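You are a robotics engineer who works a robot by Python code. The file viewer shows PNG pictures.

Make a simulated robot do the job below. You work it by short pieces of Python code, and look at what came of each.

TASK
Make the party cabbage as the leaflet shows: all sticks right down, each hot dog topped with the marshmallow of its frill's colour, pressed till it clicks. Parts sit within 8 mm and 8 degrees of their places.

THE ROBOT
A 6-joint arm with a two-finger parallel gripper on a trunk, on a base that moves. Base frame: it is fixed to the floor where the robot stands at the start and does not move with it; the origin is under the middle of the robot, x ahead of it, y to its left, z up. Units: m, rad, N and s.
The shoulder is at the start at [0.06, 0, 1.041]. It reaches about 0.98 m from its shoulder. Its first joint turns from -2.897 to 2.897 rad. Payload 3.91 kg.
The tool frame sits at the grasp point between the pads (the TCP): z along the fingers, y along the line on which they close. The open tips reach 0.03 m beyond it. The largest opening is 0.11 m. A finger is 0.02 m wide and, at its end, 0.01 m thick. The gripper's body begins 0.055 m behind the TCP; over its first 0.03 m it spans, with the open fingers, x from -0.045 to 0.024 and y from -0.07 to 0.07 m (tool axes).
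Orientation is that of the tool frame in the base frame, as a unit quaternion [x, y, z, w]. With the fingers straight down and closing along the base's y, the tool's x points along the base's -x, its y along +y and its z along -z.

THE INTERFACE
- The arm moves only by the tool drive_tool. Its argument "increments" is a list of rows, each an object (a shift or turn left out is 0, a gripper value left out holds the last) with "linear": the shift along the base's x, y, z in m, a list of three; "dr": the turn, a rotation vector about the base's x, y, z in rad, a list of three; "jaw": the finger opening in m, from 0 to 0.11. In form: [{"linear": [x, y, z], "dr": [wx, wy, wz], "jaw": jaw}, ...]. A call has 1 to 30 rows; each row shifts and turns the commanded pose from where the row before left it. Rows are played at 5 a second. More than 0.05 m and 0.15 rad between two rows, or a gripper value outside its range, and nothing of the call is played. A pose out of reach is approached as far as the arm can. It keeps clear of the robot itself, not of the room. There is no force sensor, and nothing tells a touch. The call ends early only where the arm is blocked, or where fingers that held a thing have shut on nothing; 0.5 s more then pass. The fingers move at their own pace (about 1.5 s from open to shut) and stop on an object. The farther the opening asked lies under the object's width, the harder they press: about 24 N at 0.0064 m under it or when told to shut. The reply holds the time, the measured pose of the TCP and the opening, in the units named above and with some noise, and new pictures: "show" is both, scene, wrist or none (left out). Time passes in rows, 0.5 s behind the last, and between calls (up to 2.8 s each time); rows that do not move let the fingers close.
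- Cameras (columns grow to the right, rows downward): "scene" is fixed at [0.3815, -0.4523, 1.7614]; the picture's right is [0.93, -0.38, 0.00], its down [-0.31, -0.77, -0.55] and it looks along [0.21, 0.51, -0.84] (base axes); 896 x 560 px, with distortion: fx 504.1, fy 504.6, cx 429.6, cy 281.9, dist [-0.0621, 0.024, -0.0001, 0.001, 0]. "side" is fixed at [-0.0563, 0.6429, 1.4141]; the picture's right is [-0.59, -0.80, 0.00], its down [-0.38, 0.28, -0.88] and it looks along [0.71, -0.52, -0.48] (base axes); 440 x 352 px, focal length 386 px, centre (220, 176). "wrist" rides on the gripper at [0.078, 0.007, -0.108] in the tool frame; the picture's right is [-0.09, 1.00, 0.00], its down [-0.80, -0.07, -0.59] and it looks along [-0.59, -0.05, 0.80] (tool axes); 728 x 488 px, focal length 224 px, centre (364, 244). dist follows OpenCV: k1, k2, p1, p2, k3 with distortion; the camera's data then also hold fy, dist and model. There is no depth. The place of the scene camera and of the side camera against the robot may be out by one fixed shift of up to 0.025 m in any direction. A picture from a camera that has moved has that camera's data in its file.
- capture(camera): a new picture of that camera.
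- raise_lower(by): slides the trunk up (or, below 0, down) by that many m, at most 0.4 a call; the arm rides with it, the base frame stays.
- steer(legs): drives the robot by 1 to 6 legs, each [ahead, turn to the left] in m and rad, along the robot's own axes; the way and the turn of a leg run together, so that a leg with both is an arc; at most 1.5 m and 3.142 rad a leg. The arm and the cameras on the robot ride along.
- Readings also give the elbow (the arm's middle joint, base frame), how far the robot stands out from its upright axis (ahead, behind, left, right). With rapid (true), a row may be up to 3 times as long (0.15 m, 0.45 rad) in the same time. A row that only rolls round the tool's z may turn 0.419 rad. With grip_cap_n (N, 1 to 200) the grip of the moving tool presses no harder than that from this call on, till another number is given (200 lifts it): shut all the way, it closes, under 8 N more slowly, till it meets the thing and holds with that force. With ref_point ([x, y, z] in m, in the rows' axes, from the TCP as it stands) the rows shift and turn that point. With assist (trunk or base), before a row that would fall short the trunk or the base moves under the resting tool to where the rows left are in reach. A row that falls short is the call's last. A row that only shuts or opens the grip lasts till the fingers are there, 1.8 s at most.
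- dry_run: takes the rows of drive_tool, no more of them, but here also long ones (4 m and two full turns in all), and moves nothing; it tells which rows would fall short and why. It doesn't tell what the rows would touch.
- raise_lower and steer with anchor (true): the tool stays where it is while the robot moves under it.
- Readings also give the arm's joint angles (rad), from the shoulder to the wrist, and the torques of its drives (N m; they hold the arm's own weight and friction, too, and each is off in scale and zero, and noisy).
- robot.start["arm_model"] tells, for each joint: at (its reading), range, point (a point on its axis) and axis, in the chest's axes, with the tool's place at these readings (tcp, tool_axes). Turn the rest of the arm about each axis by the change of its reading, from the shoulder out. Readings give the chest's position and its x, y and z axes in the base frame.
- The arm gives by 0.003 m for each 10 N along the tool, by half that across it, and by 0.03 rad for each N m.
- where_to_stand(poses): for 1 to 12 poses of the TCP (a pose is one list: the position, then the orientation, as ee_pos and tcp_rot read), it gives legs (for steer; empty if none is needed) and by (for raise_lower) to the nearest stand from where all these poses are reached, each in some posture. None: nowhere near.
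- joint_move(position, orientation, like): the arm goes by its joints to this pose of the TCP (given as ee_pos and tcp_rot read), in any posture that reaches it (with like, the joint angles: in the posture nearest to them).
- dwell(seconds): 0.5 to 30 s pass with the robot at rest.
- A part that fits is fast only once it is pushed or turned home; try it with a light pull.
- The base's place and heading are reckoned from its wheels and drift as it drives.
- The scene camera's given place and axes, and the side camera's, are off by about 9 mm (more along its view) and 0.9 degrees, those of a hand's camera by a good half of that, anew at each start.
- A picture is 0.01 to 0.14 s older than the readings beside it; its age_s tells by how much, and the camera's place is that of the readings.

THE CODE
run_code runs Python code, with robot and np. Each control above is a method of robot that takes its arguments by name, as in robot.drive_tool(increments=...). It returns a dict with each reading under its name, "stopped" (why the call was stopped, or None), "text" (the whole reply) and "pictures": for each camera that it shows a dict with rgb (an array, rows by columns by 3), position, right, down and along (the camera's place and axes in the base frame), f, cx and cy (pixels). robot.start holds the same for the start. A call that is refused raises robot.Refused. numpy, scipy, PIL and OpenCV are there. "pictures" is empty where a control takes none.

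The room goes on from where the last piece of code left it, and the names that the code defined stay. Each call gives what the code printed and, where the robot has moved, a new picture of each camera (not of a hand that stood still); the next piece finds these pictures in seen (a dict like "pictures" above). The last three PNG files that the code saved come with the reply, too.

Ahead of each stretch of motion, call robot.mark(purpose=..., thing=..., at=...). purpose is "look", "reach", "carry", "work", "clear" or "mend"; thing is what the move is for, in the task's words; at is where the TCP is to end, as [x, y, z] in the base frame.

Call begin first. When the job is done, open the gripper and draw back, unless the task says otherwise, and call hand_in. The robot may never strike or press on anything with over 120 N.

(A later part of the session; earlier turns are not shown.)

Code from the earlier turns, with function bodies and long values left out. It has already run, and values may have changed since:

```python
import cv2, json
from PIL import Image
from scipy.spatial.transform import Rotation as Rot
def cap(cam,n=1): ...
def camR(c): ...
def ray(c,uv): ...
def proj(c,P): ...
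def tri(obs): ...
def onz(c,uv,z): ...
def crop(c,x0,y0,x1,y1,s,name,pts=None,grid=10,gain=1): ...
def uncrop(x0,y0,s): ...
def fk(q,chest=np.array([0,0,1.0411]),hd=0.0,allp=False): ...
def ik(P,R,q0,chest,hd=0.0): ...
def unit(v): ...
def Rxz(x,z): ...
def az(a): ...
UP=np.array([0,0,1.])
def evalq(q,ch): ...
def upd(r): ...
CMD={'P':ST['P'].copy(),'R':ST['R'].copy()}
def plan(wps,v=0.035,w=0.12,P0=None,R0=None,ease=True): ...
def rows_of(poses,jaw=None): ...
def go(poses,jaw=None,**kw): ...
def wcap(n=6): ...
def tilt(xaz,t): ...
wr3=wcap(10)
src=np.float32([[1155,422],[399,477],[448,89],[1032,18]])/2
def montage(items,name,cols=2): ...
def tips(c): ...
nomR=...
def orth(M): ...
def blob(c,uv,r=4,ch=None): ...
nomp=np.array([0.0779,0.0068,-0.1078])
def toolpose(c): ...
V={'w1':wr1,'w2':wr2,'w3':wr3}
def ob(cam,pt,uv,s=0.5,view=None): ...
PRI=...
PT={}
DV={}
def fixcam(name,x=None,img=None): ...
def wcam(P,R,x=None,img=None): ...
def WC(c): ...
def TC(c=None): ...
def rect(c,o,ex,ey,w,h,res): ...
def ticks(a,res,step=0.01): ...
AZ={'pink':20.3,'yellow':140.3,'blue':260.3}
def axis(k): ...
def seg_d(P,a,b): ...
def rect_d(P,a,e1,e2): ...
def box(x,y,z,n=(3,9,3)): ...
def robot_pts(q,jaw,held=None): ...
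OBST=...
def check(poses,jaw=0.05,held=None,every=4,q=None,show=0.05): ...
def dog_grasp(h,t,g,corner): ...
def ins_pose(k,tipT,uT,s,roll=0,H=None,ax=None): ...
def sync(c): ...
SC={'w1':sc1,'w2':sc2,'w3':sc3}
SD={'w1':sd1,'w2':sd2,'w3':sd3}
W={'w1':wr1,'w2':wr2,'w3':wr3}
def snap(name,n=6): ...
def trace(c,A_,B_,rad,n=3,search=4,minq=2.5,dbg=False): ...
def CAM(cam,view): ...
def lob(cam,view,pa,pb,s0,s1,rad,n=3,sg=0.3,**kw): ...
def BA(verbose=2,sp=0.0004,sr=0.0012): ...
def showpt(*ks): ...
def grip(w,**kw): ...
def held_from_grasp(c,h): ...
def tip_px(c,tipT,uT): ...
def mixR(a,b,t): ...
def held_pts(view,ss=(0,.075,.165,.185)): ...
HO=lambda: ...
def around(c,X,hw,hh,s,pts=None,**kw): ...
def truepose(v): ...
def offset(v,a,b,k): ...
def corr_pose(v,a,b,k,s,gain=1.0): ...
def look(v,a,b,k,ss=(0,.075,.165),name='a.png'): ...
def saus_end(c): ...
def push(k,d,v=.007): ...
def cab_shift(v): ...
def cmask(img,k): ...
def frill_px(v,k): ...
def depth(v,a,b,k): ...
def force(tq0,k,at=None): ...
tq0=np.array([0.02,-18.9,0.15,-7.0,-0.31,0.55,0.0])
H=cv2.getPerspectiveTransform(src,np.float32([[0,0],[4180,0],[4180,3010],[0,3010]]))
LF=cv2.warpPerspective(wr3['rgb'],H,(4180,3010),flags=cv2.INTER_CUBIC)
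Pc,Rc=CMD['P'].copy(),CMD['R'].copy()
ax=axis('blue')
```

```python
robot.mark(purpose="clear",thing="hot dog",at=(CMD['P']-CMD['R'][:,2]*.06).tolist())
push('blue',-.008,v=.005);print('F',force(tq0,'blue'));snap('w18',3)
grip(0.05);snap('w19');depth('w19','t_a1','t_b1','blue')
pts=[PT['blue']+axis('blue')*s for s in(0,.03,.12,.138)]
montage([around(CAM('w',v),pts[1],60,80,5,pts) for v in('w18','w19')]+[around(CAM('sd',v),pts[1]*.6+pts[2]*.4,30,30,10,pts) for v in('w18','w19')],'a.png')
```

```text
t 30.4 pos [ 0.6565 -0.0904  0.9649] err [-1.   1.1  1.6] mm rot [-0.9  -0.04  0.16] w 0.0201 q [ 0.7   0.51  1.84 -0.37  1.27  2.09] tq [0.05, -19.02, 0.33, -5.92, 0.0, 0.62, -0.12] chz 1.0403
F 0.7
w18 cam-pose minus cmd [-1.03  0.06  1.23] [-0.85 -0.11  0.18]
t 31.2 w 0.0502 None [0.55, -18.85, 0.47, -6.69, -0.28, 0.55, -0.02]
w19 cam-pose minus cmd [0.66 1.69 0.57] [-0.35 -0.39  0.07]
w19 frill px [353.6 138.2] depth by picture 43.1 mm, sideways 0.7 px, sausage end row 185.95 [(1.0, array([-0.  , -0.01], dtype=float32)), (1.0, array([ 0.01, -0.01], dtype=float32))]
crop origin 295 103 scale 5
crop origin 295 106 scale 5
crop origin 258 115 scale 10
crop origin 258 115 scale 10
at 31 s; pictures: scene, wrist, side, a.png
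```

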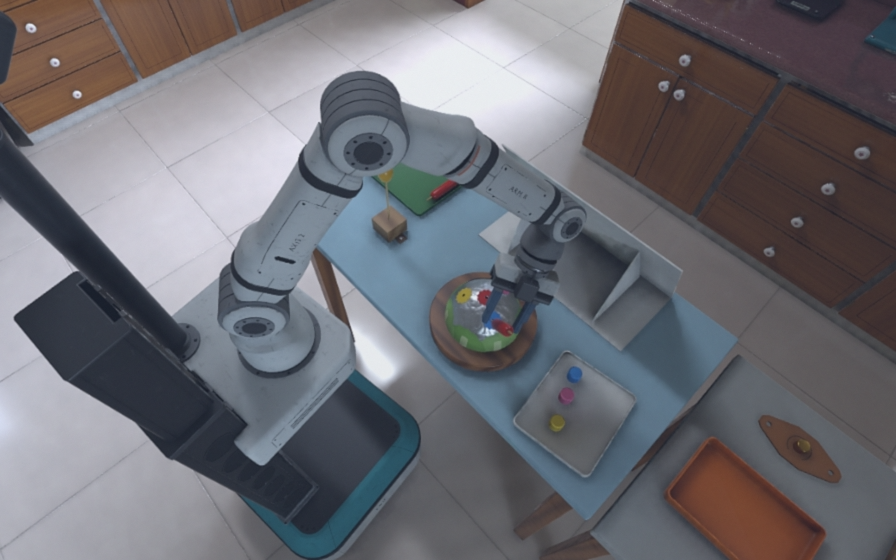

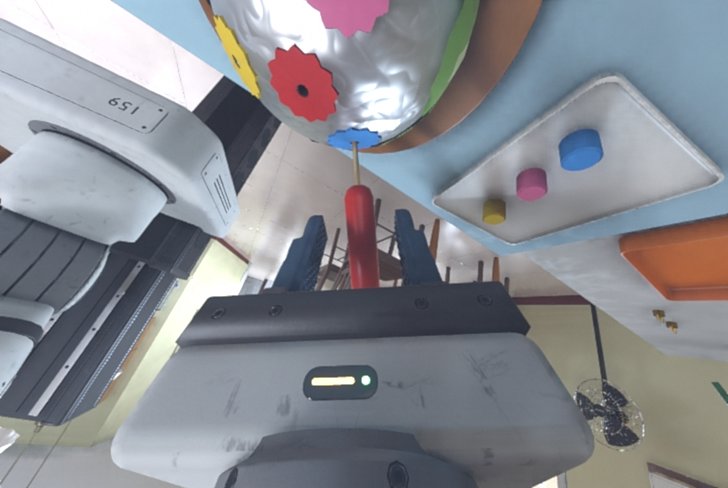

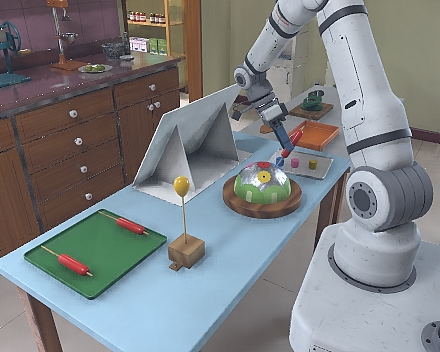

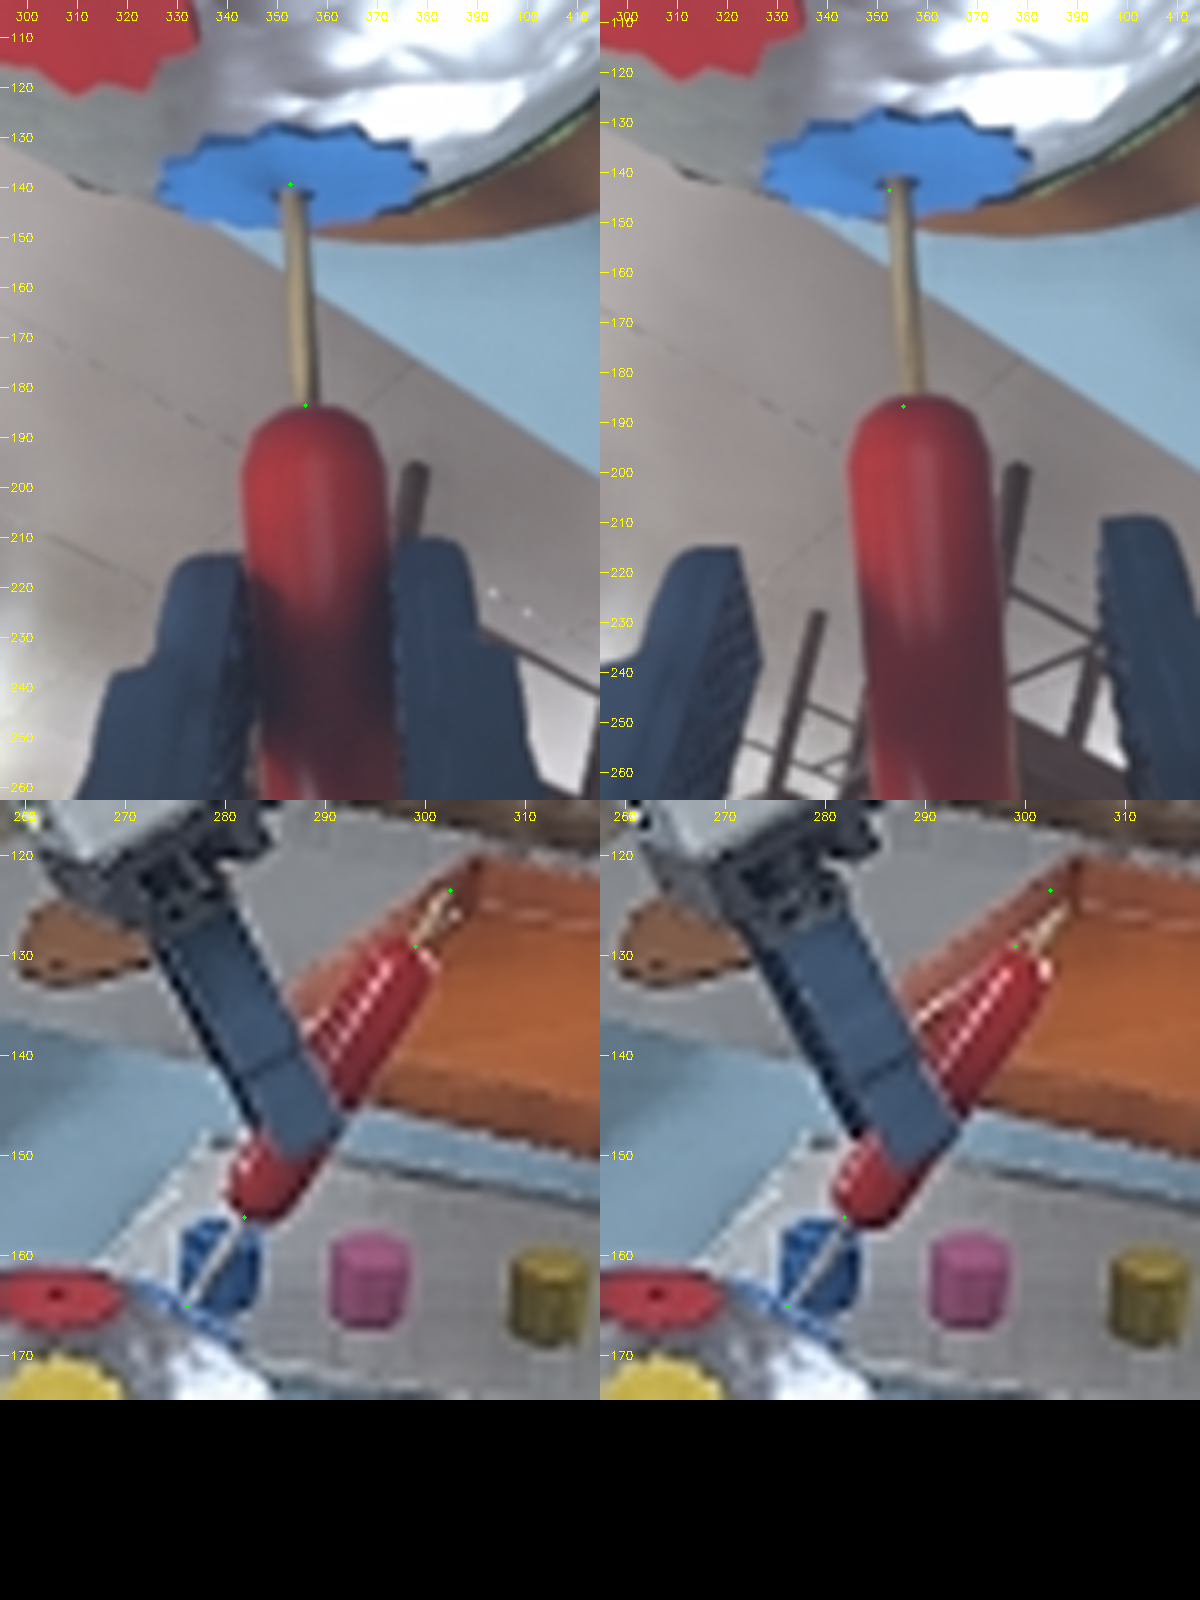

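```python
fv=('w7','w8','w9','w10','w11','w14','w15','w18','w19')
dp=np.mean([toolpose(W[v])[0]-W[v]['cP'] for v in fv]+[W[v]['P']-W[v]['cP'] for v in fv],0);dr=np.mean([Rot.from_matrix(toolpose(W[v])[1]@W[v]['cR'].T).as_rotvec() for v in fv],0);print(dp,dr)
CMD['P']=CMD['P']+dp;CMD['R']=Rot.from_rotvec(dr).as_matrix()@CMD['R']
def campose(c):
    R=orth(camR(c).T@nomR);return c['position']-R@nomp,R
def toolpose(c):
    P,R=campose(c)
    if c.get('blend'): return .5*c['cP']+.3*P+.2*c['P'],orth(.4*c['cR']+.4*R+.2*c['R'])
    return P,R
def snap(name,n=6):
    W[name]=wcap(n);W[name]['blend']=True;SC[name]=cap('scene',n);SD[name]=cap('side',n)
    P,R=campose(W[name]);print(name,'cam-pose minus cmd',np.round((P-CMD['P'])*1000,2),np.round(np.degrees(Rot.from_matrix(R@CMD['R'].T).as_rotvec()),2));return W[name]
def sag(k,a=37.5): return az(AZ[k])*np.sin(np.radians(a))+UP*np.cos(np.radians(a))
def add_dog(k): OBST['dog_'+k]=lambda P,k=k:seg_d(P,PT[k]+sag(k)*.04,PT[k]+sag(k)*.132)-.012
add_dog('blue')
P,R,tipT,uT=dog_grasp('h1',20,.1,.008);pre=P+UP*.06
Pc,Rc=CMD['P'].copy(),CMD['R'].copy()
path=plan([(Pc-Rc[:,2]*.05+UP*.01,Rc),((.665,.02,1.09),tilt(125,0)),((.655,.16,1.12),tilt(200,0)),((.66,.32,1.12),tilt(275,0)),((.68,.47,1.06),tilt(345,5)),(pre+UP*.04,R),(pre,R)],v=.04,w=.14)
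check(path,.05);print(len(path))
def dry(path):
    sub=path[1::2]+([path[-1]] if len(path)%2 else []) if len(path)>30 else path
    print(robot.dry_run(increments=rows_of(sub))['text'])
dry(path)
```

```text
[-0.0008  0.0009  0.0009] [-0.0104 -0.0033  0.0027]
0 [ 0.6649 -0.0863  0.9818] [ 0.69  0.5   1.8  -0.36  1.32  2.08]  
4 [ 0.6755 -0.0454  1.0408] [ 0.62  0.33  1.83 -0.29  1.27  1.71]  
8 [ 0.6686 -0.0022  1.0733] [ 0.6   0.16  1.94 -0.13  1.12  1.17]  
12 [0.6629 0.0489 1.0962] [0.54 0.08 1.97 0.   1.1  0.65]  
16 [0.6587 0.1083 1.1089] [0.39 0.06 1.95 0.   1.13 0.24]  
20 [0.6553 0.1688 1.12  ] [ 0.25  0.07  1.91  0.    1.16 -0.17]  
24 [0.6574 0.2367 1.12  ] [ 0.1   0.13  1.84  0.    1.17 -0.58]  
28 [0.6595 0.3045 1.12  ] [-0.03  0.2   1.74  0.    1.2  -1.01]  
32 [0.667  0.3725 1.099 ] [-0.15  0.32  1.64 -0.03  1.17 -1.43]  
36 [0.6761 0.4405 1.0718] [-0.25  0.45  1.52 -0.07  1.14 -1.87]  
40 [0.6808 0.4973 1.0016] [-0.33  0.55  1.56 -0.18  0.87 -2.23]  
44 [0.6817 0.5273 0.8974] [-0.37  0.69  1.67 -0.36  0.51 -2.32]  
  near: fing-dog_blue 13@0
45
every row is in reach
at 31 s; pictures: scene, wrist, side
```

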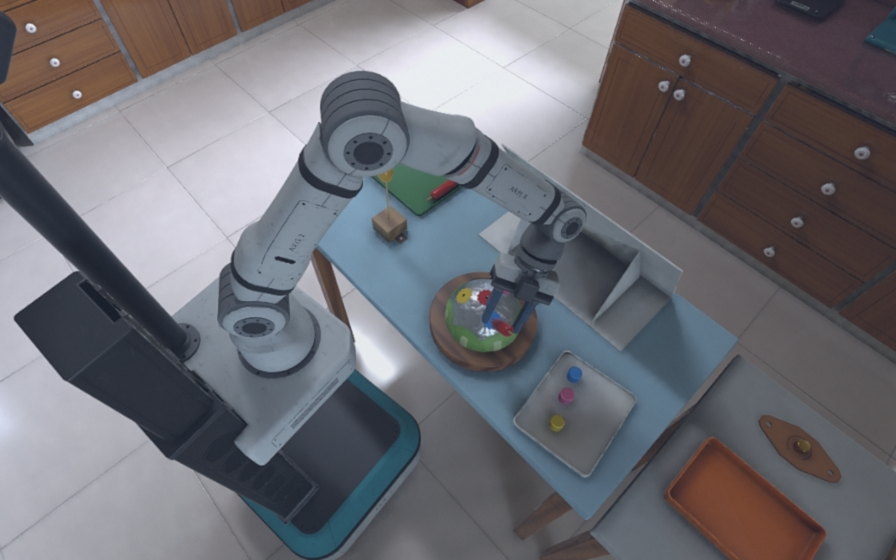

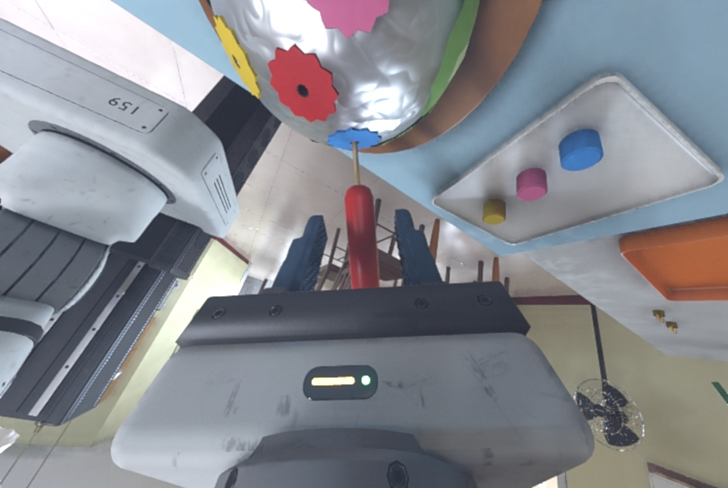

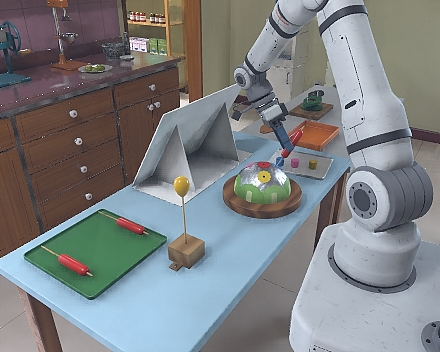

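```python
robot.mark(purpose="clear",thing="hot dog",at=path[14][0].tolist())
go(path[:15]);snap('w20')
robot.mark(purpose="reach",thing="hot dog",at=P.tolist())
go(path[15:],jaw=.04);snap('w21')
def dogview(h,views,name='a.png'):
    o=(PT[h+'L']+PT[h+'S'])/2;u=unit(PT[h+'L']-PT[h+'S'])
    Image.fromarray(np.vstack([ticks(rect(CAM(*k),o,u,np.cross(u,UP),0.22,0.07,0.000166667),0.000166667) for k in views])).save(name)
dogview('h1',[('w','w21'),('sd','w20'),('sd','w1')])
pts=[PT['blue']+sag('blue')*s for s in(0,.03,.12,.138)]
montage([around(CAM('w','w20'),pts[1]*.6+pts[2]*.4,100,70,4,pts+HO()),around(CAM('sd','w21'),pts[1]*.6+pts[2]*.4,30,28,10,pts),around(CAM('sc','w21'),pts[1]*.6+pts[2]*.4,30,28,10,pts)],'b.png')
```

```text
t 34.7 pos [0.6618 0.079  1.1036] err [1.  0.4 1. ] mm rot [-0.    0.    0.16] w 0.0502 q [0.47 0.07 1.96 0.   1.11 0.44] tq [0.53, -11.9, 0.41, -7.88, 0.06, -0.06, 0.01] chz 1.0407
w20 cam-pose minus cmd [0.89 0.07 0.71] [ 0.05 -0.01  0.18]
t 41.2 pos [0.6829 0.5278 0.8974] err [1.2 0.5 0. ] mm rot [ 0.26  0.05 -0.12] w 0.0402 q [-0.37  0.69  1.67 -0.36  0.5  -2.32] tq [0.29, -23.37, 0.49, -7.02, -0.11, -0.24, 0.04] chz 1.0407
w21 cam-pose minus cmd [ 0.15 -0.75 -1.39] [ 0.23  0.08 -0.19]
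crop origin 139 149 scale 4
crop origin 259 117 scale 10
crop origin 470 297 scale 10
at 41 s; pictures: scene, wrist, side, a.png, b.png
```

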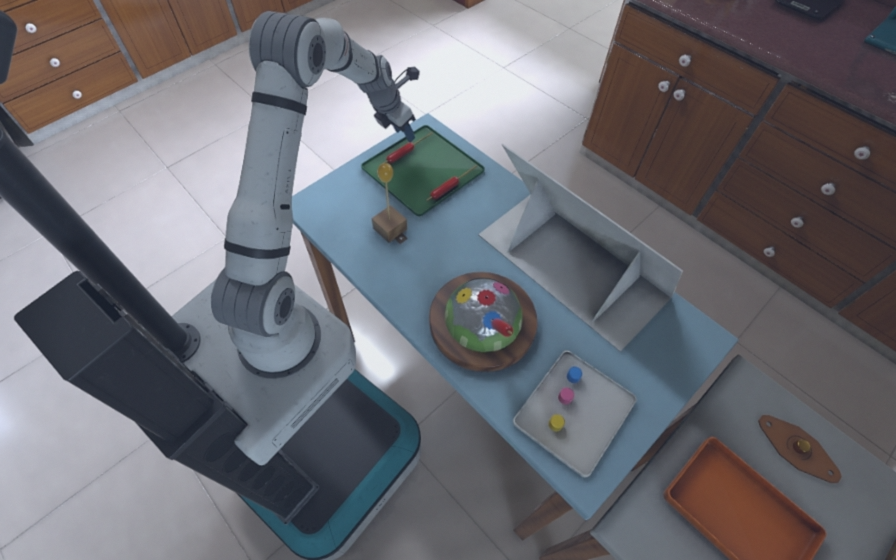

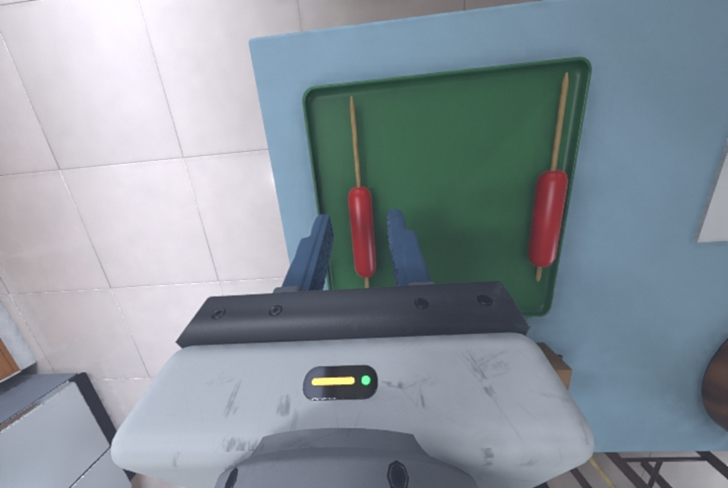

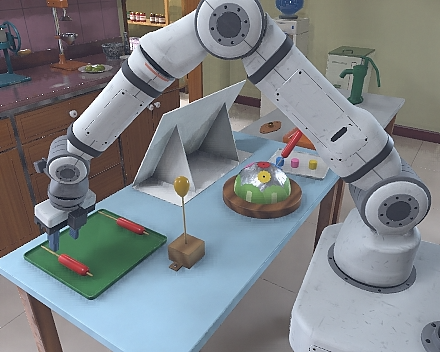

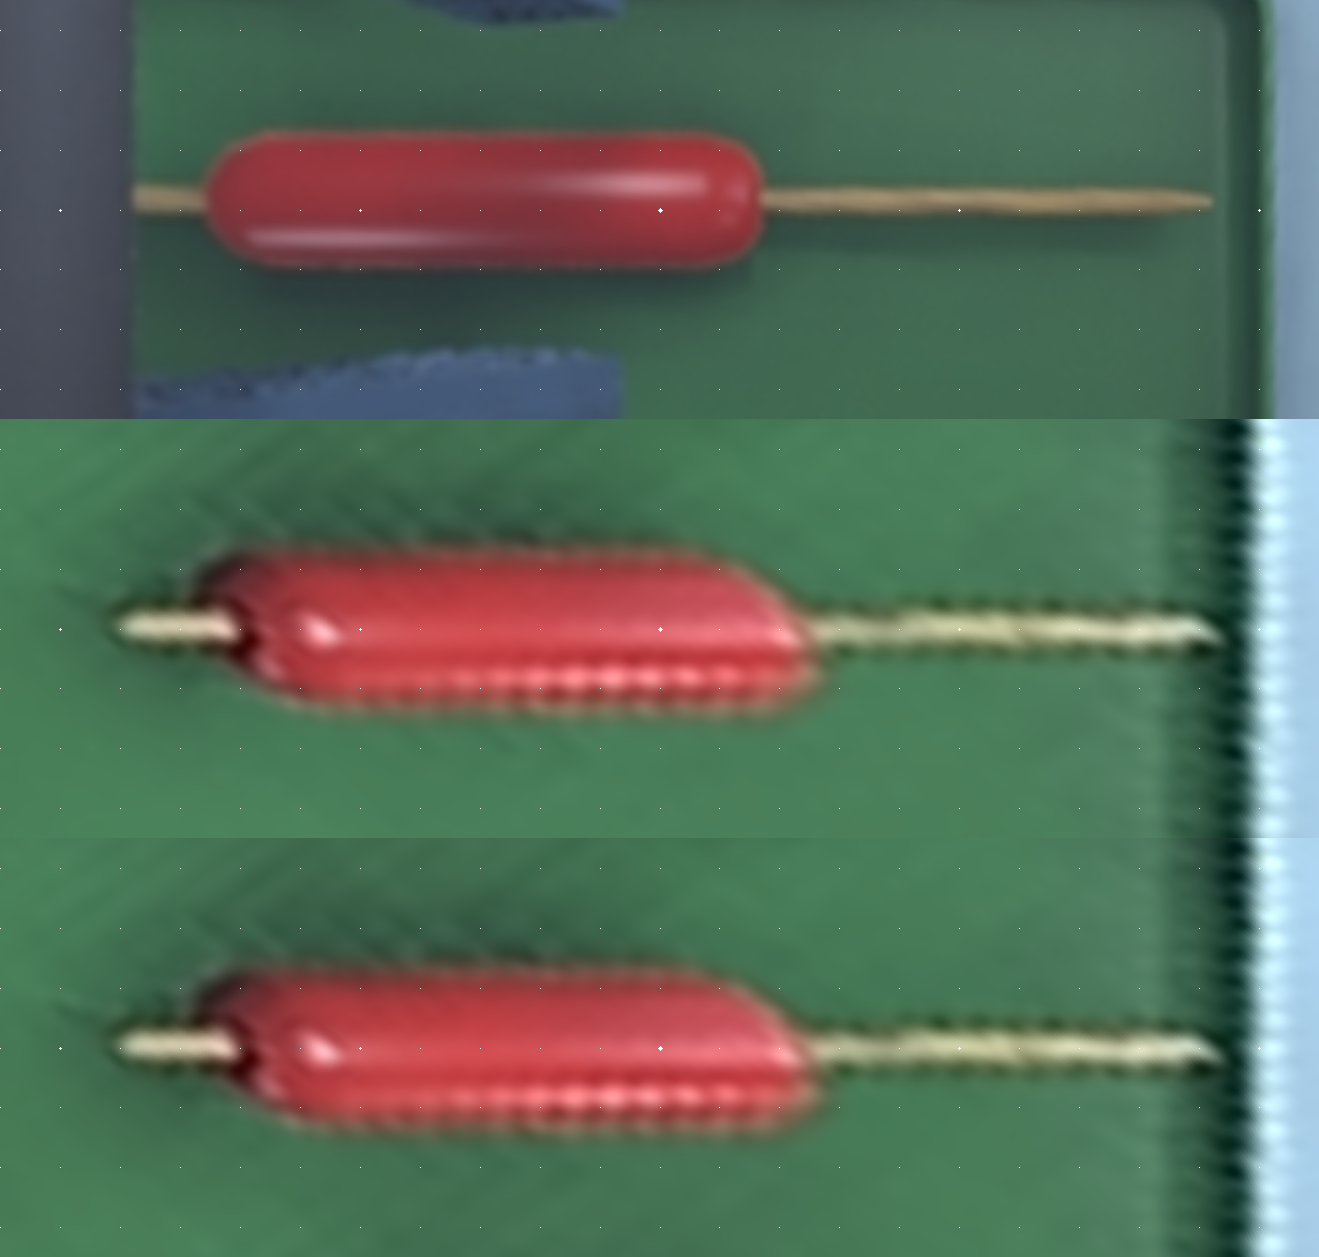

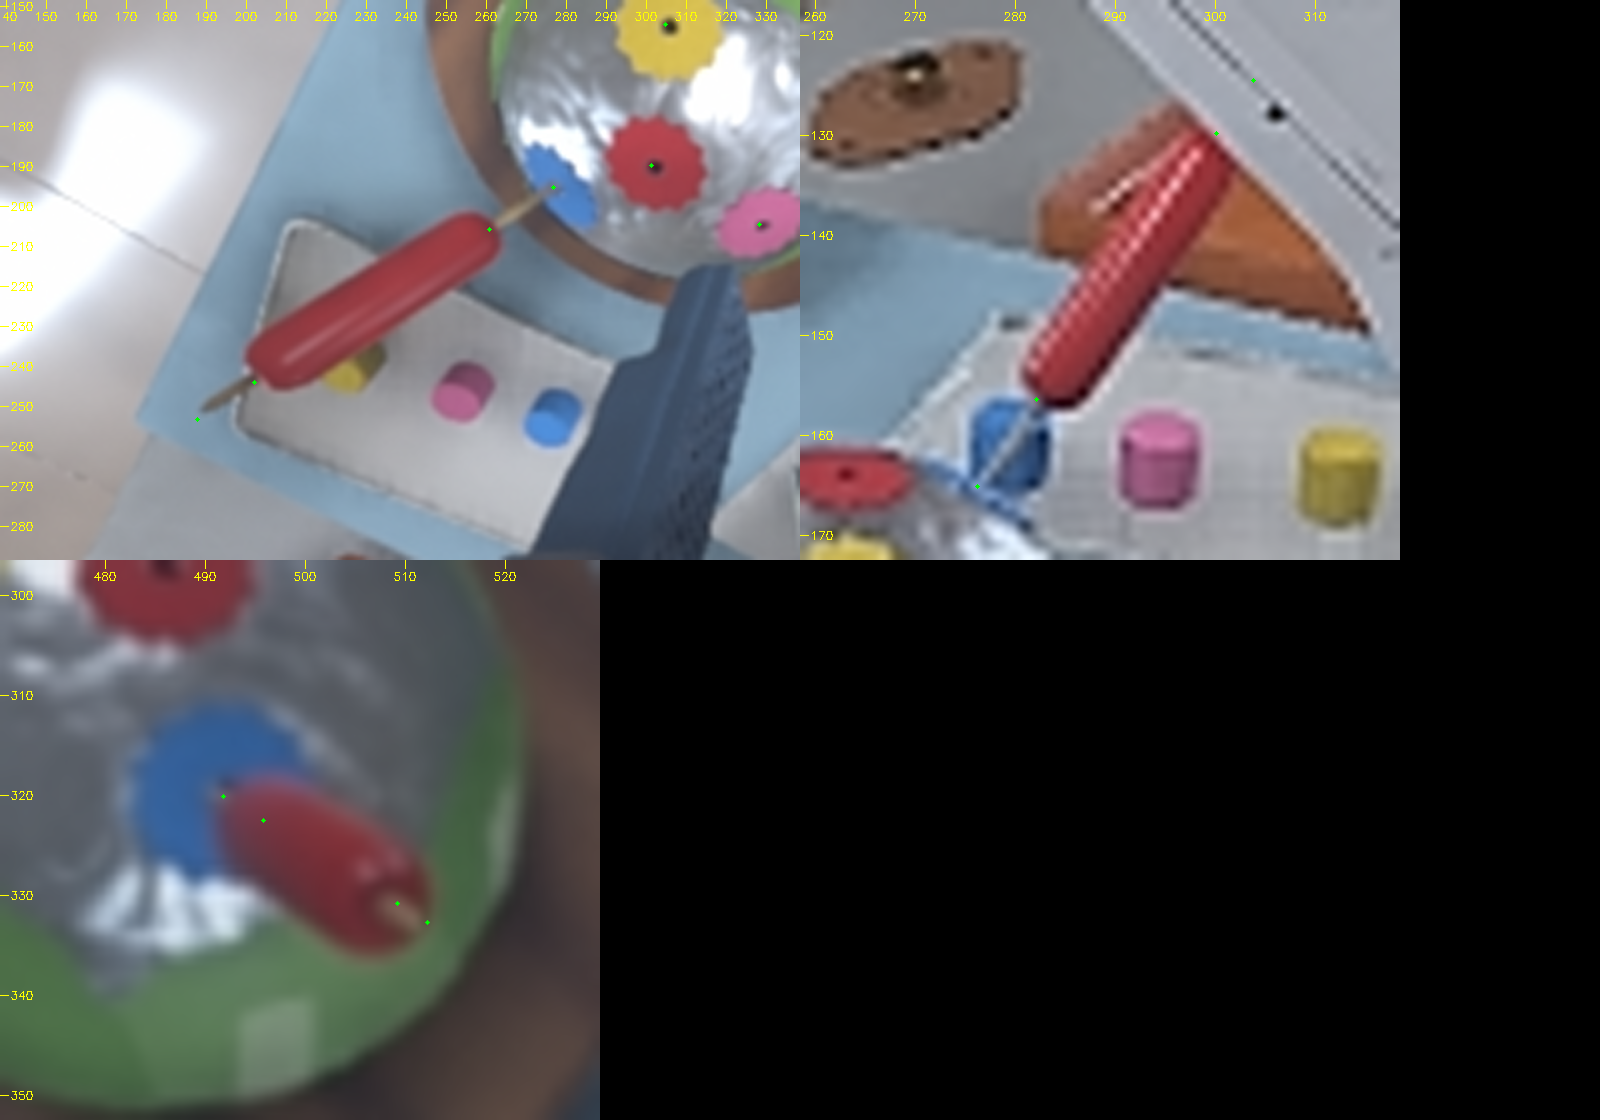

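```python
V['w20']=W['w20'];V['w21']=W['w21']
for k in('red','yellow','pink'): c=CAM('w','w20');ob('w20',k,blob(c,proj(c,PT[k])+[.7,.3],4,ch=0),.3)
for h in('h1','h3'): lob('w','w21',h+'L',h+'S',.015,.062,.002,2);lob('w','w21',h+'L',h+'S',.095,.14,.011,2,sg=.4)
BA(sp=.0007,sr=.0025);print(DV['w21']*1000,DV['w20']*1000);showpt('h1L','h1S','h3L','h3S','red')
P,R,tipT,uT=dog_grasp('h1',20,.1,.008)
Pt,Rt=truepose('w21');e=Pt-CMD['P'];print(e);P=P-e*[1,1,0]
go(plan([(P,R)],v=0.02));grip(0.0);snap('w22',4)
dogview('h1',[('w','w22')])
```

```text
rms 0.40 0.28 w [ 6.4  4.8 -4.   6.2  9.9 -0.8] +- [0.5 0.5 0.5 1.6 1.9 1.8]
  res ('sc', None, 'blkA') [-1.4  0.8]
[ 0.1954 -0.6182 -0.4513  0.0571  0.3466 -0.2653] [-0.5025 -0.351   0.0352 -0.8962  1.2748 -0.2759]
h1L [0.7834 0.565  0.8142] [1.1 0.7 0.9]
h1S [0.6145 0.5037 0.8142] [1.  0.7 0.9]
h3L [0.8435 0.4017 0.8142] [1.  0.6 0.9]
h3S [0.6739 0.3396 0.8142] [0.9 0.6 0.9]
red [ 0.6571 -0.0183  0.9078] [0.5 0.5 0.8]
[ 0.0005 -0.0007 -0.0009]
t 42.4 pos [0.681  0.5284 0.8378] err [-0.  -0.3 -0. ] mm rot [0.07 0.02 0.17] w 0.0402 q [-0.38  0.79  1.68 -0.44  0.4  -2.24] tq [0.02, -24.18, 0.31, -6.37, -0.15, -0.27, 0.08] chz 1.0407
t 43.1 w 0.0204 None [0.29, -24.05, 0.35, -6.73, -0.14, -0.28, 0.03]
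w22 cam-pose minus cmd [ 0.73  0.38 -0.91] [0.24 0.13 0.16]
at 43 s; pictures: scene, wrist, side, a.png
```

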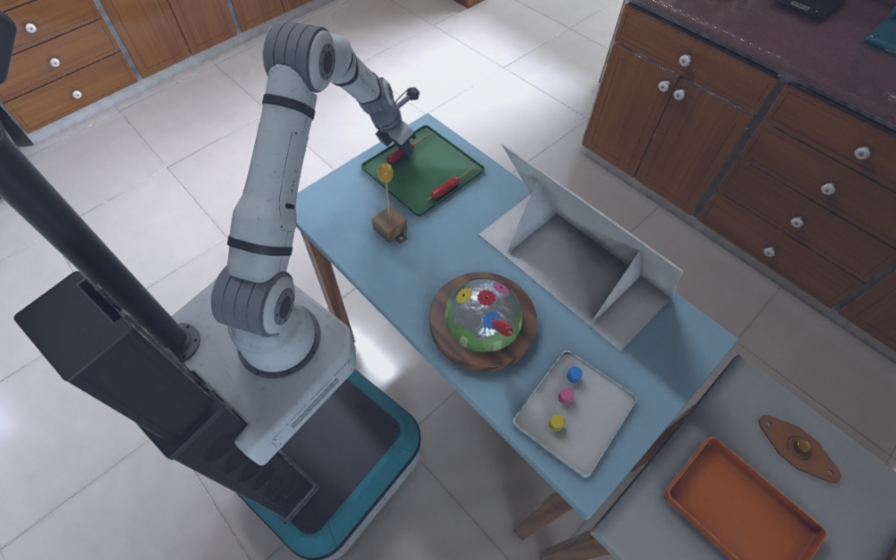

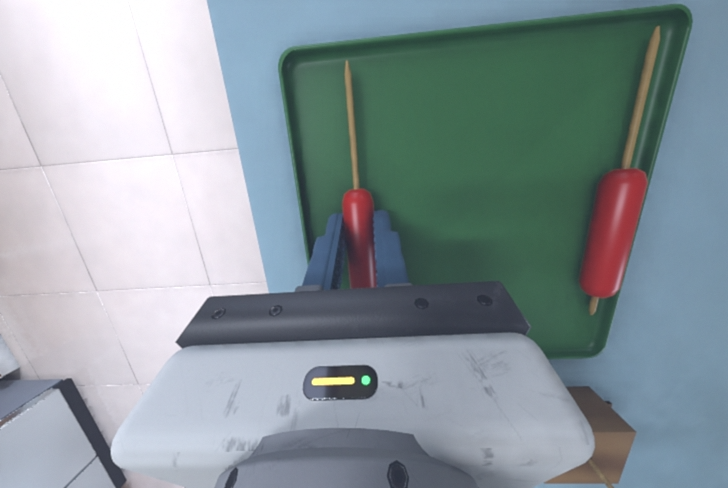

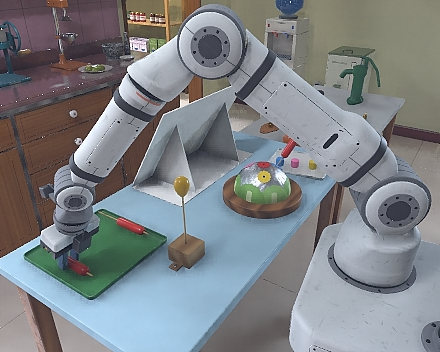

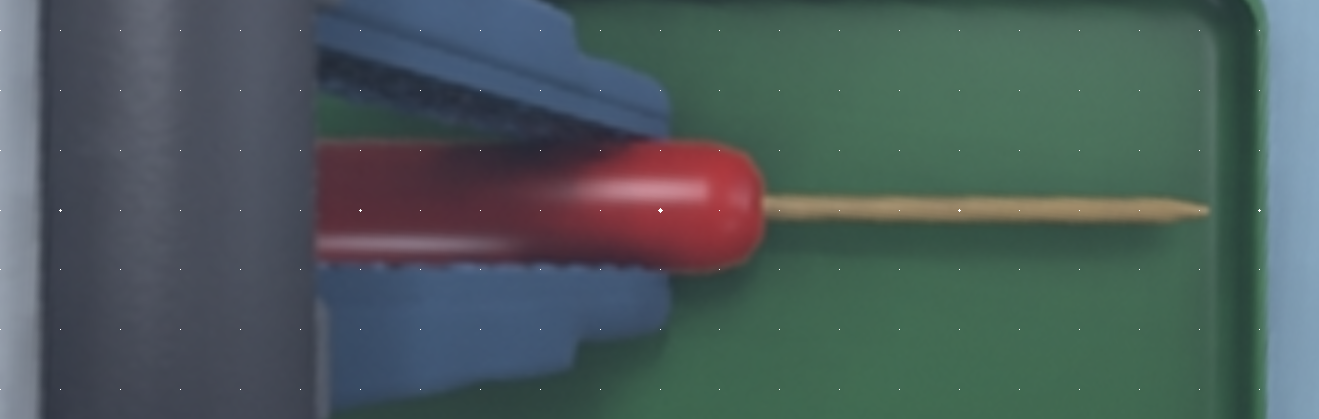

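```python
def measure_held(v,n,tipT,uT):
    uv,l=tip_px(W[v],tipT+uT*.002,uT);Pg,Rg=toolpose(W[v]);cg=wcam(Pg,Rg)
    tipT=Rg.T@(onz(cg,uv,PT['h2L'][2])-Pg);bT=Rg.T@(onz(cg,l[0],PT['h2L'][2])-Pg);uT=unit(tipT-bT);print(uv,tipT,uT,tipT-uT*.1)
    a,b='t_a%d'%n,'t_b%d'%n;PT[a]=tipT.copy();PT[b]=tipT-uT*.18;PRI[a]=(PT[a].copy(),.001);PRI[b]=(PT[b].copy(),.0015);return tipT,uT,uv
tipT,uT,tuv=measure_held('w22',2,tipT,uT)
held=(np.array([tipT-uT*s for s in np.linspace(0,.185,10)]),.005)
Pg,Rg=CMD['P'].copy(),CMD['R'].copy()
Ph,Rh=ins_pose('pink',tipT,uT,.010,22);P2,_=ins_pose('pink',tipT,uT,.04,22);print(Ph,Rh)
path=plan([(Pg+UP*.06,Rg),((.675,.42,1.06),tilt(330,8)),((.68,.26,1.11),tilt(280,0)),((.70,.08,1.10),mixR(tilt(240,0),Rh,.55)),(P2,Rh),(Ph,Rh)],v=.045,w=.145)
q=check(path,.02,held);print(len(path));dry(path)
check([ins_pose('pink',tipT,uT,s,22) for s in(-.01,-.03,-.05)],.05,q=q)
```

```text
[345.9367  58.3853] [0.0962 0.001  0.0597] [0.9398 0.0086 0.3417] [0.0022 0.0001 0.0256]
[0.7515 0.0075 1.0046] [[-0.699  -0.6154  0.3644]
 [-0.4045  0.7603  0.5082]
 [-0.5898  0.2078 -0.7804]]
0 [0.681  0.5287 0.8601] [-0.38  0.75  1.67 -0.41  0.44 -2.27]  
4 [0.678  0.4737 0.98  ] [-0.32  0.54  1.66 -0.25  0.79 -2.06]  
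8 [0.6758 0.3959 1.0675] [-0.2   0.38  1.64 -0.13  1.09 -1.73]  
12 [0.679  0.2918 1.1001] [ 0.    0.24  1.75 -0.03  1.15 -1.41]  
16 [0.688 0.188 1.106] [ 0.29  0.14  1.87  0.16  1.07 -1.24]  
20 [0.7002 0.0845 1.0995] [ 0.61  0.1   1.97  0.41  0.96 -1.17]  
24 [0.7515 0.0075 1.0046] [ 0.86  0.35  2.02  0.95  0.84 -1.66]  
  near: held-cabbage 5@24, fing-table 27@0, held-table 30@0, held-leaf 31@23, cam-dog_blue 44@24
25
every row is in reach
0 [0.7408 0.0035 0.9882] [ 0.88  0.36  2.06  0.99  0.82 -1.73]  
2 [ 0.7193 -0.0045  0.9554] [ 0.91  0.4   2.13  1.06  0.78 -1.87]  
  near: cam-dog_blue 15@2, wrist-dog_blue 38@2, fing-cabbage 43@2
at 43 s; pictures: scene, wrist, side
```

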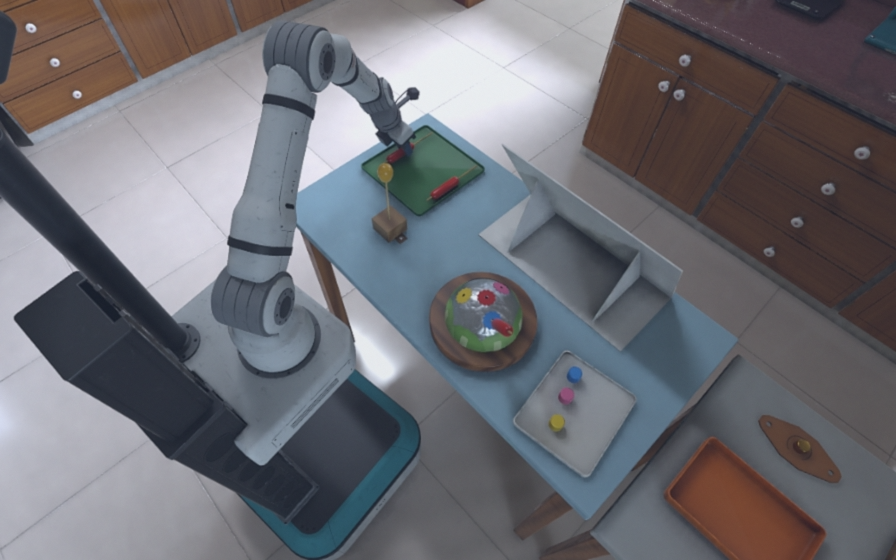

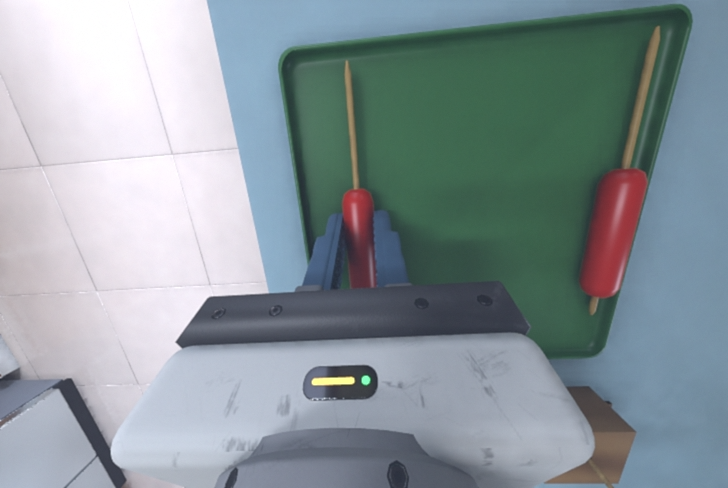

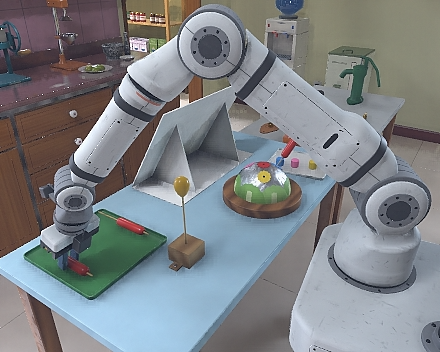

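```python
roll=7
Ph,Rh=ins_pose('pink',tipT,uT,.010,roll);P2,_=ins_pose('pink',tipT,uT,.03,roll)
path=plan([(Pg+UP*.06,Rg),((.675,.42,1.06),tilt(330,8)),((.68,.26,1.11),tilt(280,0)),((.70,.08,1.10),mixR(tilt(240,0),Rh,.55)),(P2+UP*.005,Rh),(Ph,Rh)],v=.042,w=.135)
q=check(path,.02,held);print(len(path));dry(path)
check([ins_pose('pink',tipT,uT,s,roll) for s in(-.01,-.03,-.047)],.05,q=q)
print(max(np.linalg.norm(r_['dr']) for r_ in rows_of(path)))
```

```text
0 [0.681  0.5287 0.8581] [-0.38  0.76  1.67 -0.41  0.44 -2.26]  
4 [0.6784 0.4811 0.9689] [-0.33  0.55  1.67 -0.27  0.75 -2.1 ]  
8 [0.6752 0.4166 1.0603] [-0.24  0.41  1.61 -0.15  1.08 -1.8 ]  
12 [0.678  0.3227 1.0904] [-0.06  0.28  1.72 -0.06  1.13 -1.5 ]  
16 [0.6832 0.2308 1.1084] [ 0.15  0.17  1.82  0.05  1.11 -1.26]  
20 [0.6929 0.1438 1.1035] [ 0.39  0.08  1.96  0.19  0.95 -1.09]  
24 [0.7213 0.0571 1.0736] [ 0.65  0.11  2.06  0.48  0.71 -1.1 ]  
27 [0.7483 0.0126 1.0055] [ 0.78  0.25  2.14  1.01  0.53 -1.57]  
  near: held-cabbage 5@27, fing-table 24@0, held-table 28@0, held-leaf 35@26
28
every row is in reach
0 [0.7376 0.0086 0.9891] [ 0.79  0.27  2.18  1.09  0.51 -1.67]  
2 [0.7177 0.0012 0.9588] [ 0.83  0.3   2.26  1.25  0.49 -1.89]  
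  near: fing-cabbage 46@2
0.13001384577413047
at 43 s; pictures: scene, wrist, side
```

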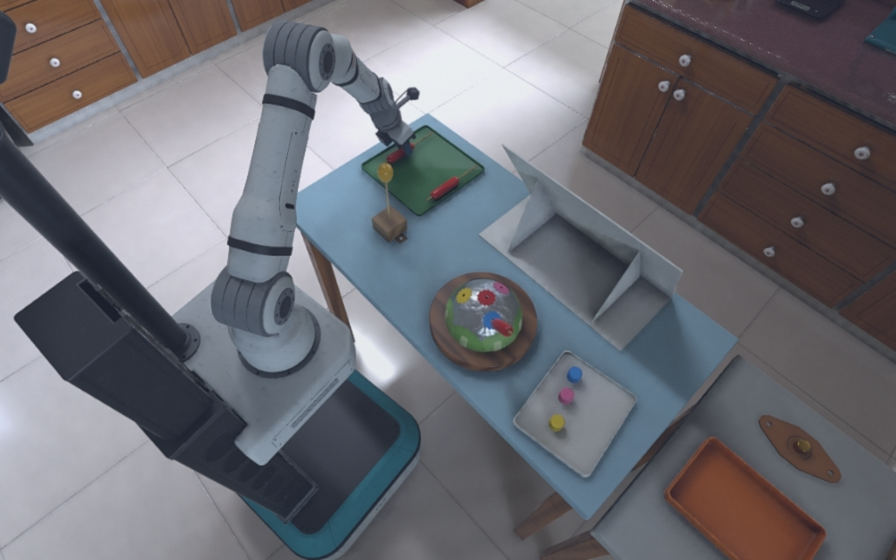

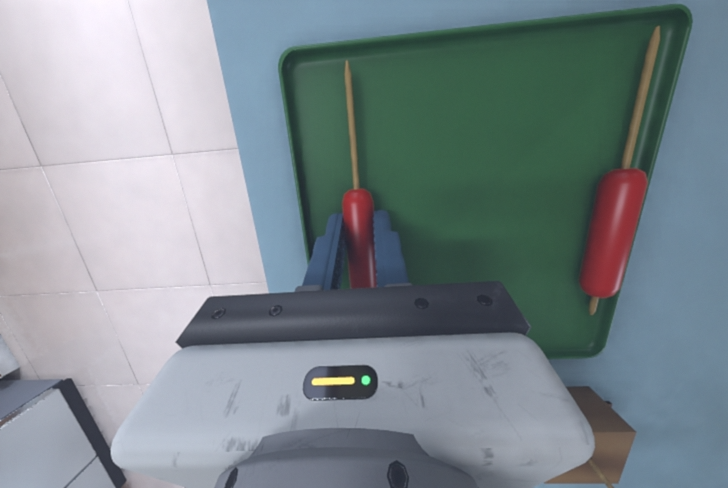

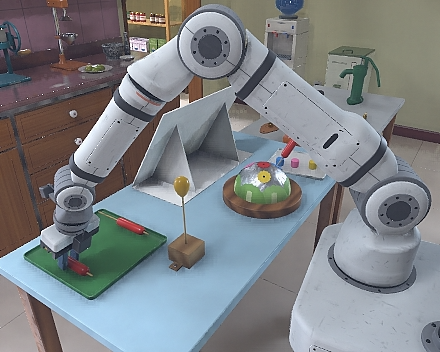

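```python
robot.mark(purpose="carry",thing="hot dog",at=Ph.tolist())
go(path);snap('w23')
offset('w23','t_a2','t_b2','pink');look('w23','t_a2','t_b2','pink');print(saus_end(W['w22']),saus_end(W['w23']))
```

```text
t 49.2 pos [0.7485 0.0124 1.0068] err [ 0.2 -0.2  1.3] mm rot [-0.56  0.22 -0.09] w 0.0203 q [ 0.78  0.25  2.14  0.99  0.52 -1.54] tq [-0.29, -15.34, 0.58, -7.65, 0.32, 0.14, 0.08] chz 1.0407
w23 cam-pose minus cmd [-0.5  -0.32  0.9 ] [-0.43  0.2  -0.19]
height 10.3  lateral (tool y, in plane) -0.31 -0.88 mm; angle [ 0.17 -0.17 -0.07]
crop origin 300 0 scale 7
crop origin 300 0 scale 7
crop origin 476 209 scale 7
crop origin 189 93 scale 7
188.8567405753429 189.1452067401416
at 49 s; pictures: scene, wrist, side, a.png
```

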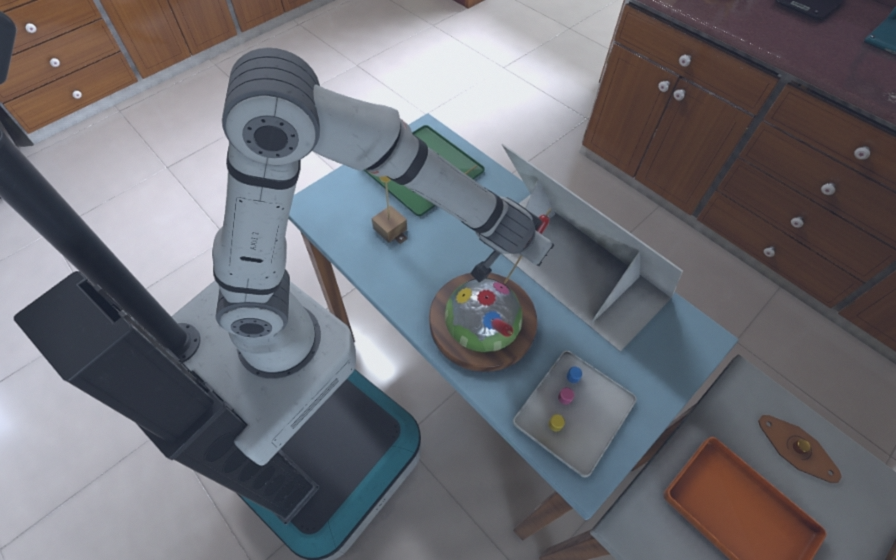

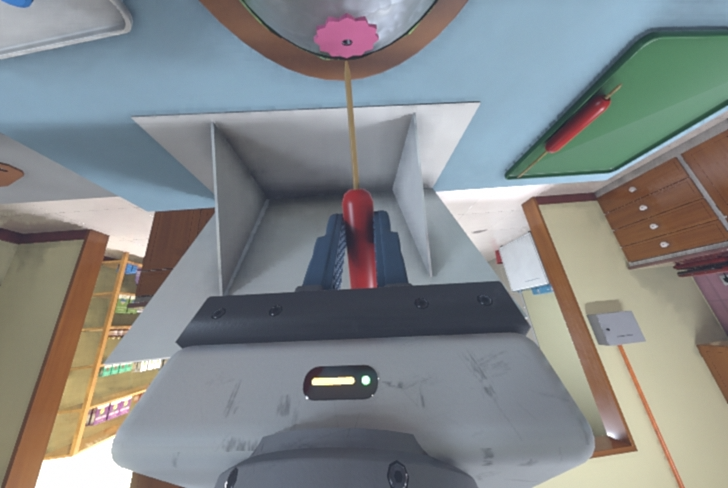

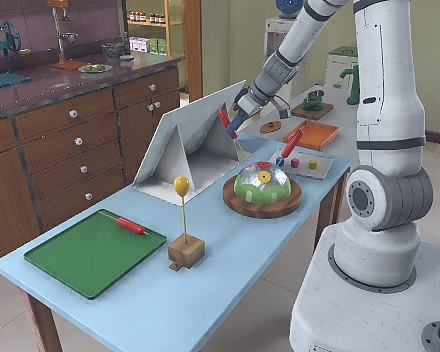

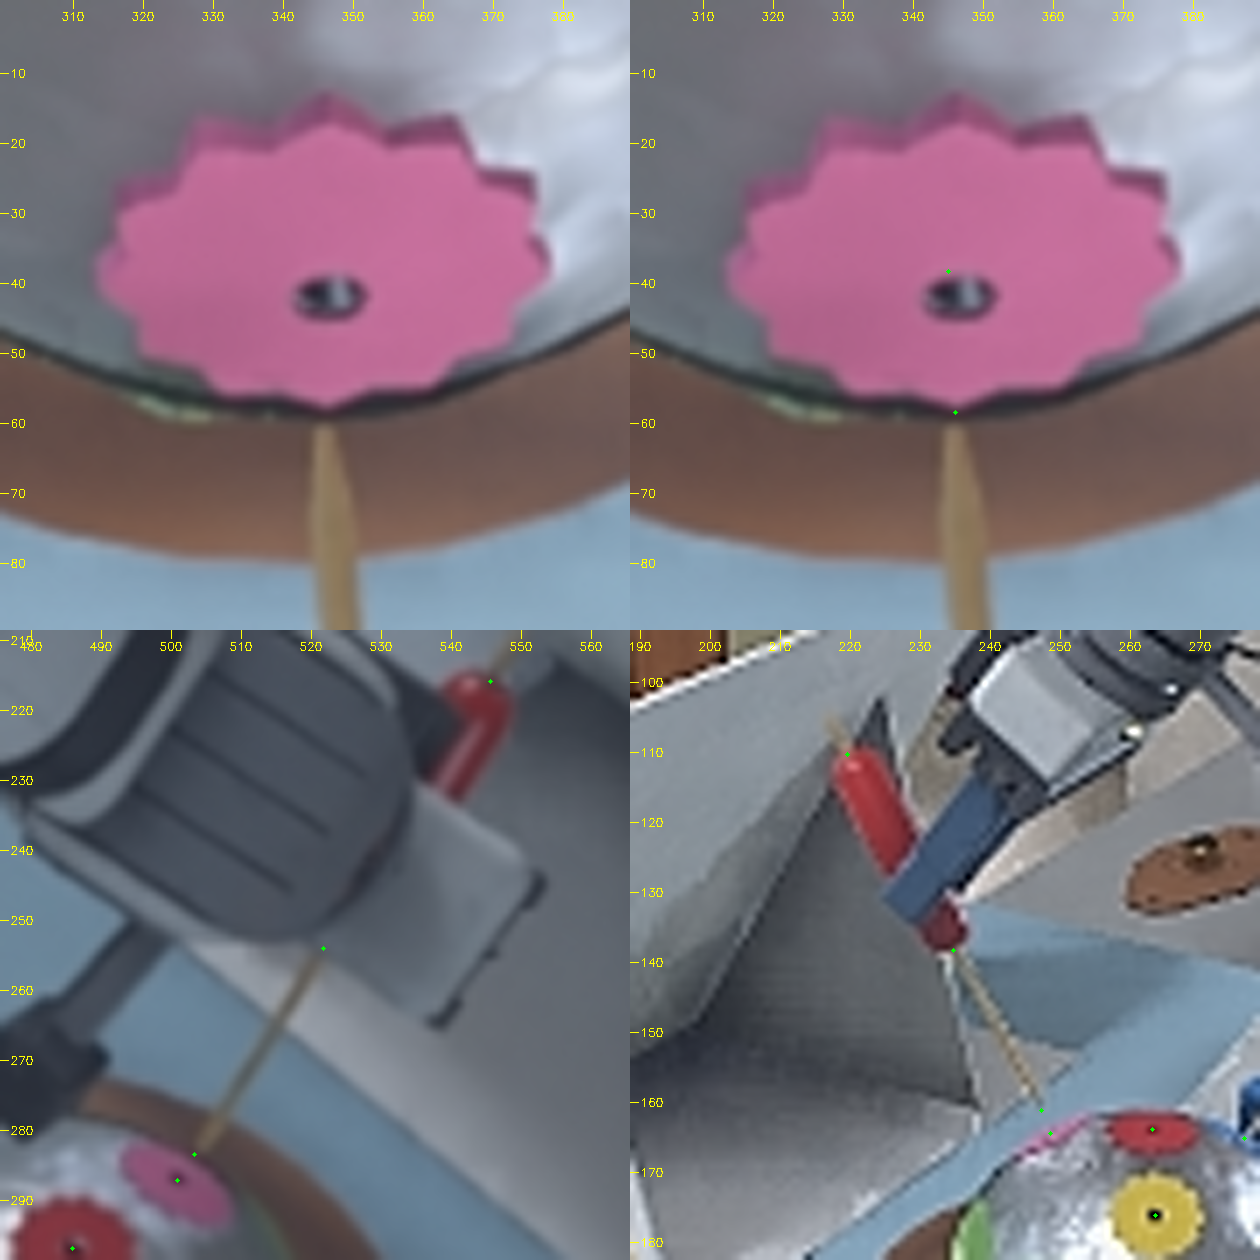

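```python
V['w23']=W['w23']
ob('w23','pink',uncrop(300,0,7)(330,298),.5);ob('w23','t_a2',tuv,.5)
lob('w','w23','t_a2','t_b2',.02,.065,.002,2)
for cam in('sc','sd'): lob(cam,'w23','t_a2','t_b2',.01,.062,.002,3,dbg=True)
lob('sd','w23','t_a2','t_b2',.13,.15,.011,1,sg=.5,dbg=True)
c=CAM('w','w23');print(proj(c,[PT['leafbase'],PT['h3S'],PT['h3L']]))
BA(sp=.0007,sr=.003);print(DV['w23']*1000);showpt('t_a2','t_b2','pink')
offset('w23','t_a2','t_b2','pink')
```

```text
[6.15 0.25] hw 1.0
    [5.7  0.25] hw 1.0
    [ 2. -1.] hw 1.0
    [7.54 0.55] hw 0.7
    [12.51  0.55] hw 0.7
    [14.97  0.55] hw 0.7
    [81.64 -0.05] hw 3.9
[[481.0037 100.1463]
 [621.424   82.6066]
 [517.7512 176.5641]]
rms 0.40 0.28 w [ 6.6  4.7 -4.3  5.8  9.5 -1.5] +- [0.5 0.4 0.5 1.7 2.  1.8]
  res ('sc', None, 'blkA') [-1.4  0.8]
[-0.5517 -0.624  -0.1871 -1.0243  0.9958  0.2839]
t_a2 [0.0963 0.0009 0.0593] [0.4 0.4 0.9]
t_b2 [-0.0731 -0.     -0.0016] [1.5 0.8 1.3]
pink [ 0.7004 -0.0019  0.8938] [0.5 0.5 0.7]
height 9.0  lateral (tool y, in plane) -1.06 -2.11 mm; angle [ 0.47 -0.34 -0.22]
at 49 s; pictures: none, as the robot has not moved
```

```python
go(plan([corr_pose('w23','t_a2','t_b2','pink',.001,gain=.7)],v=.005));snap('w24')
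offset('w24','t_a2','t_b2','pink');look('w24','t_a2','t_b2','pink')
def line_vs_axis(v,k,s0=.012,s1=.06,cams=('sc','sd'),ax=None):
    ax=axis(k) if ax is None else ax
    for cam in cams:
        print(cam);trace(CAM(cam,v),PT[k]+ax*s0,PT[k]+ax*s1,.002,3,dbg=True)
line_vs_axis('w24','pink')
```

```text
t 50.2 pos [0.7456 0.0113 0.9983] err [ 0.9 -0.7  0.3] mm rot [-0.37  0.32  0.09] w 0.0203 q [ 0.78  0.26  2.16  1.04  0.52 -1.6 ] tq [-0.32, -15.32, 0.53, -6.78, 0.4, 0.03, 0.1] chz 1.0407
w24 cam-pose minus cmd [1.13 0.02 0.6 ] [-0.26  0.39  0.13]
height 1.7  lateral (tool y, in plane) 0.19 1.23 mm; angle [ 0.09 -0.09 -0.04]
crop origin 300 8 scale 7
crop origin 300 8 scale 7
crop origin 474 212 scale 7
crop origin 190 96 scale 7
sc
    [4.36 0.5 ] hw 1.0
    [6.3 0.5] hw 1.0
    [6.34 0.5 ] hw 1.0
sd
    [4.97 0.8 ] hw 0.7
    [7.05 0.3 ] hw 0.7
    [10.07  0.05] hw 0.7
at 50 s; pictures: scene, wrist, side, a.png
```

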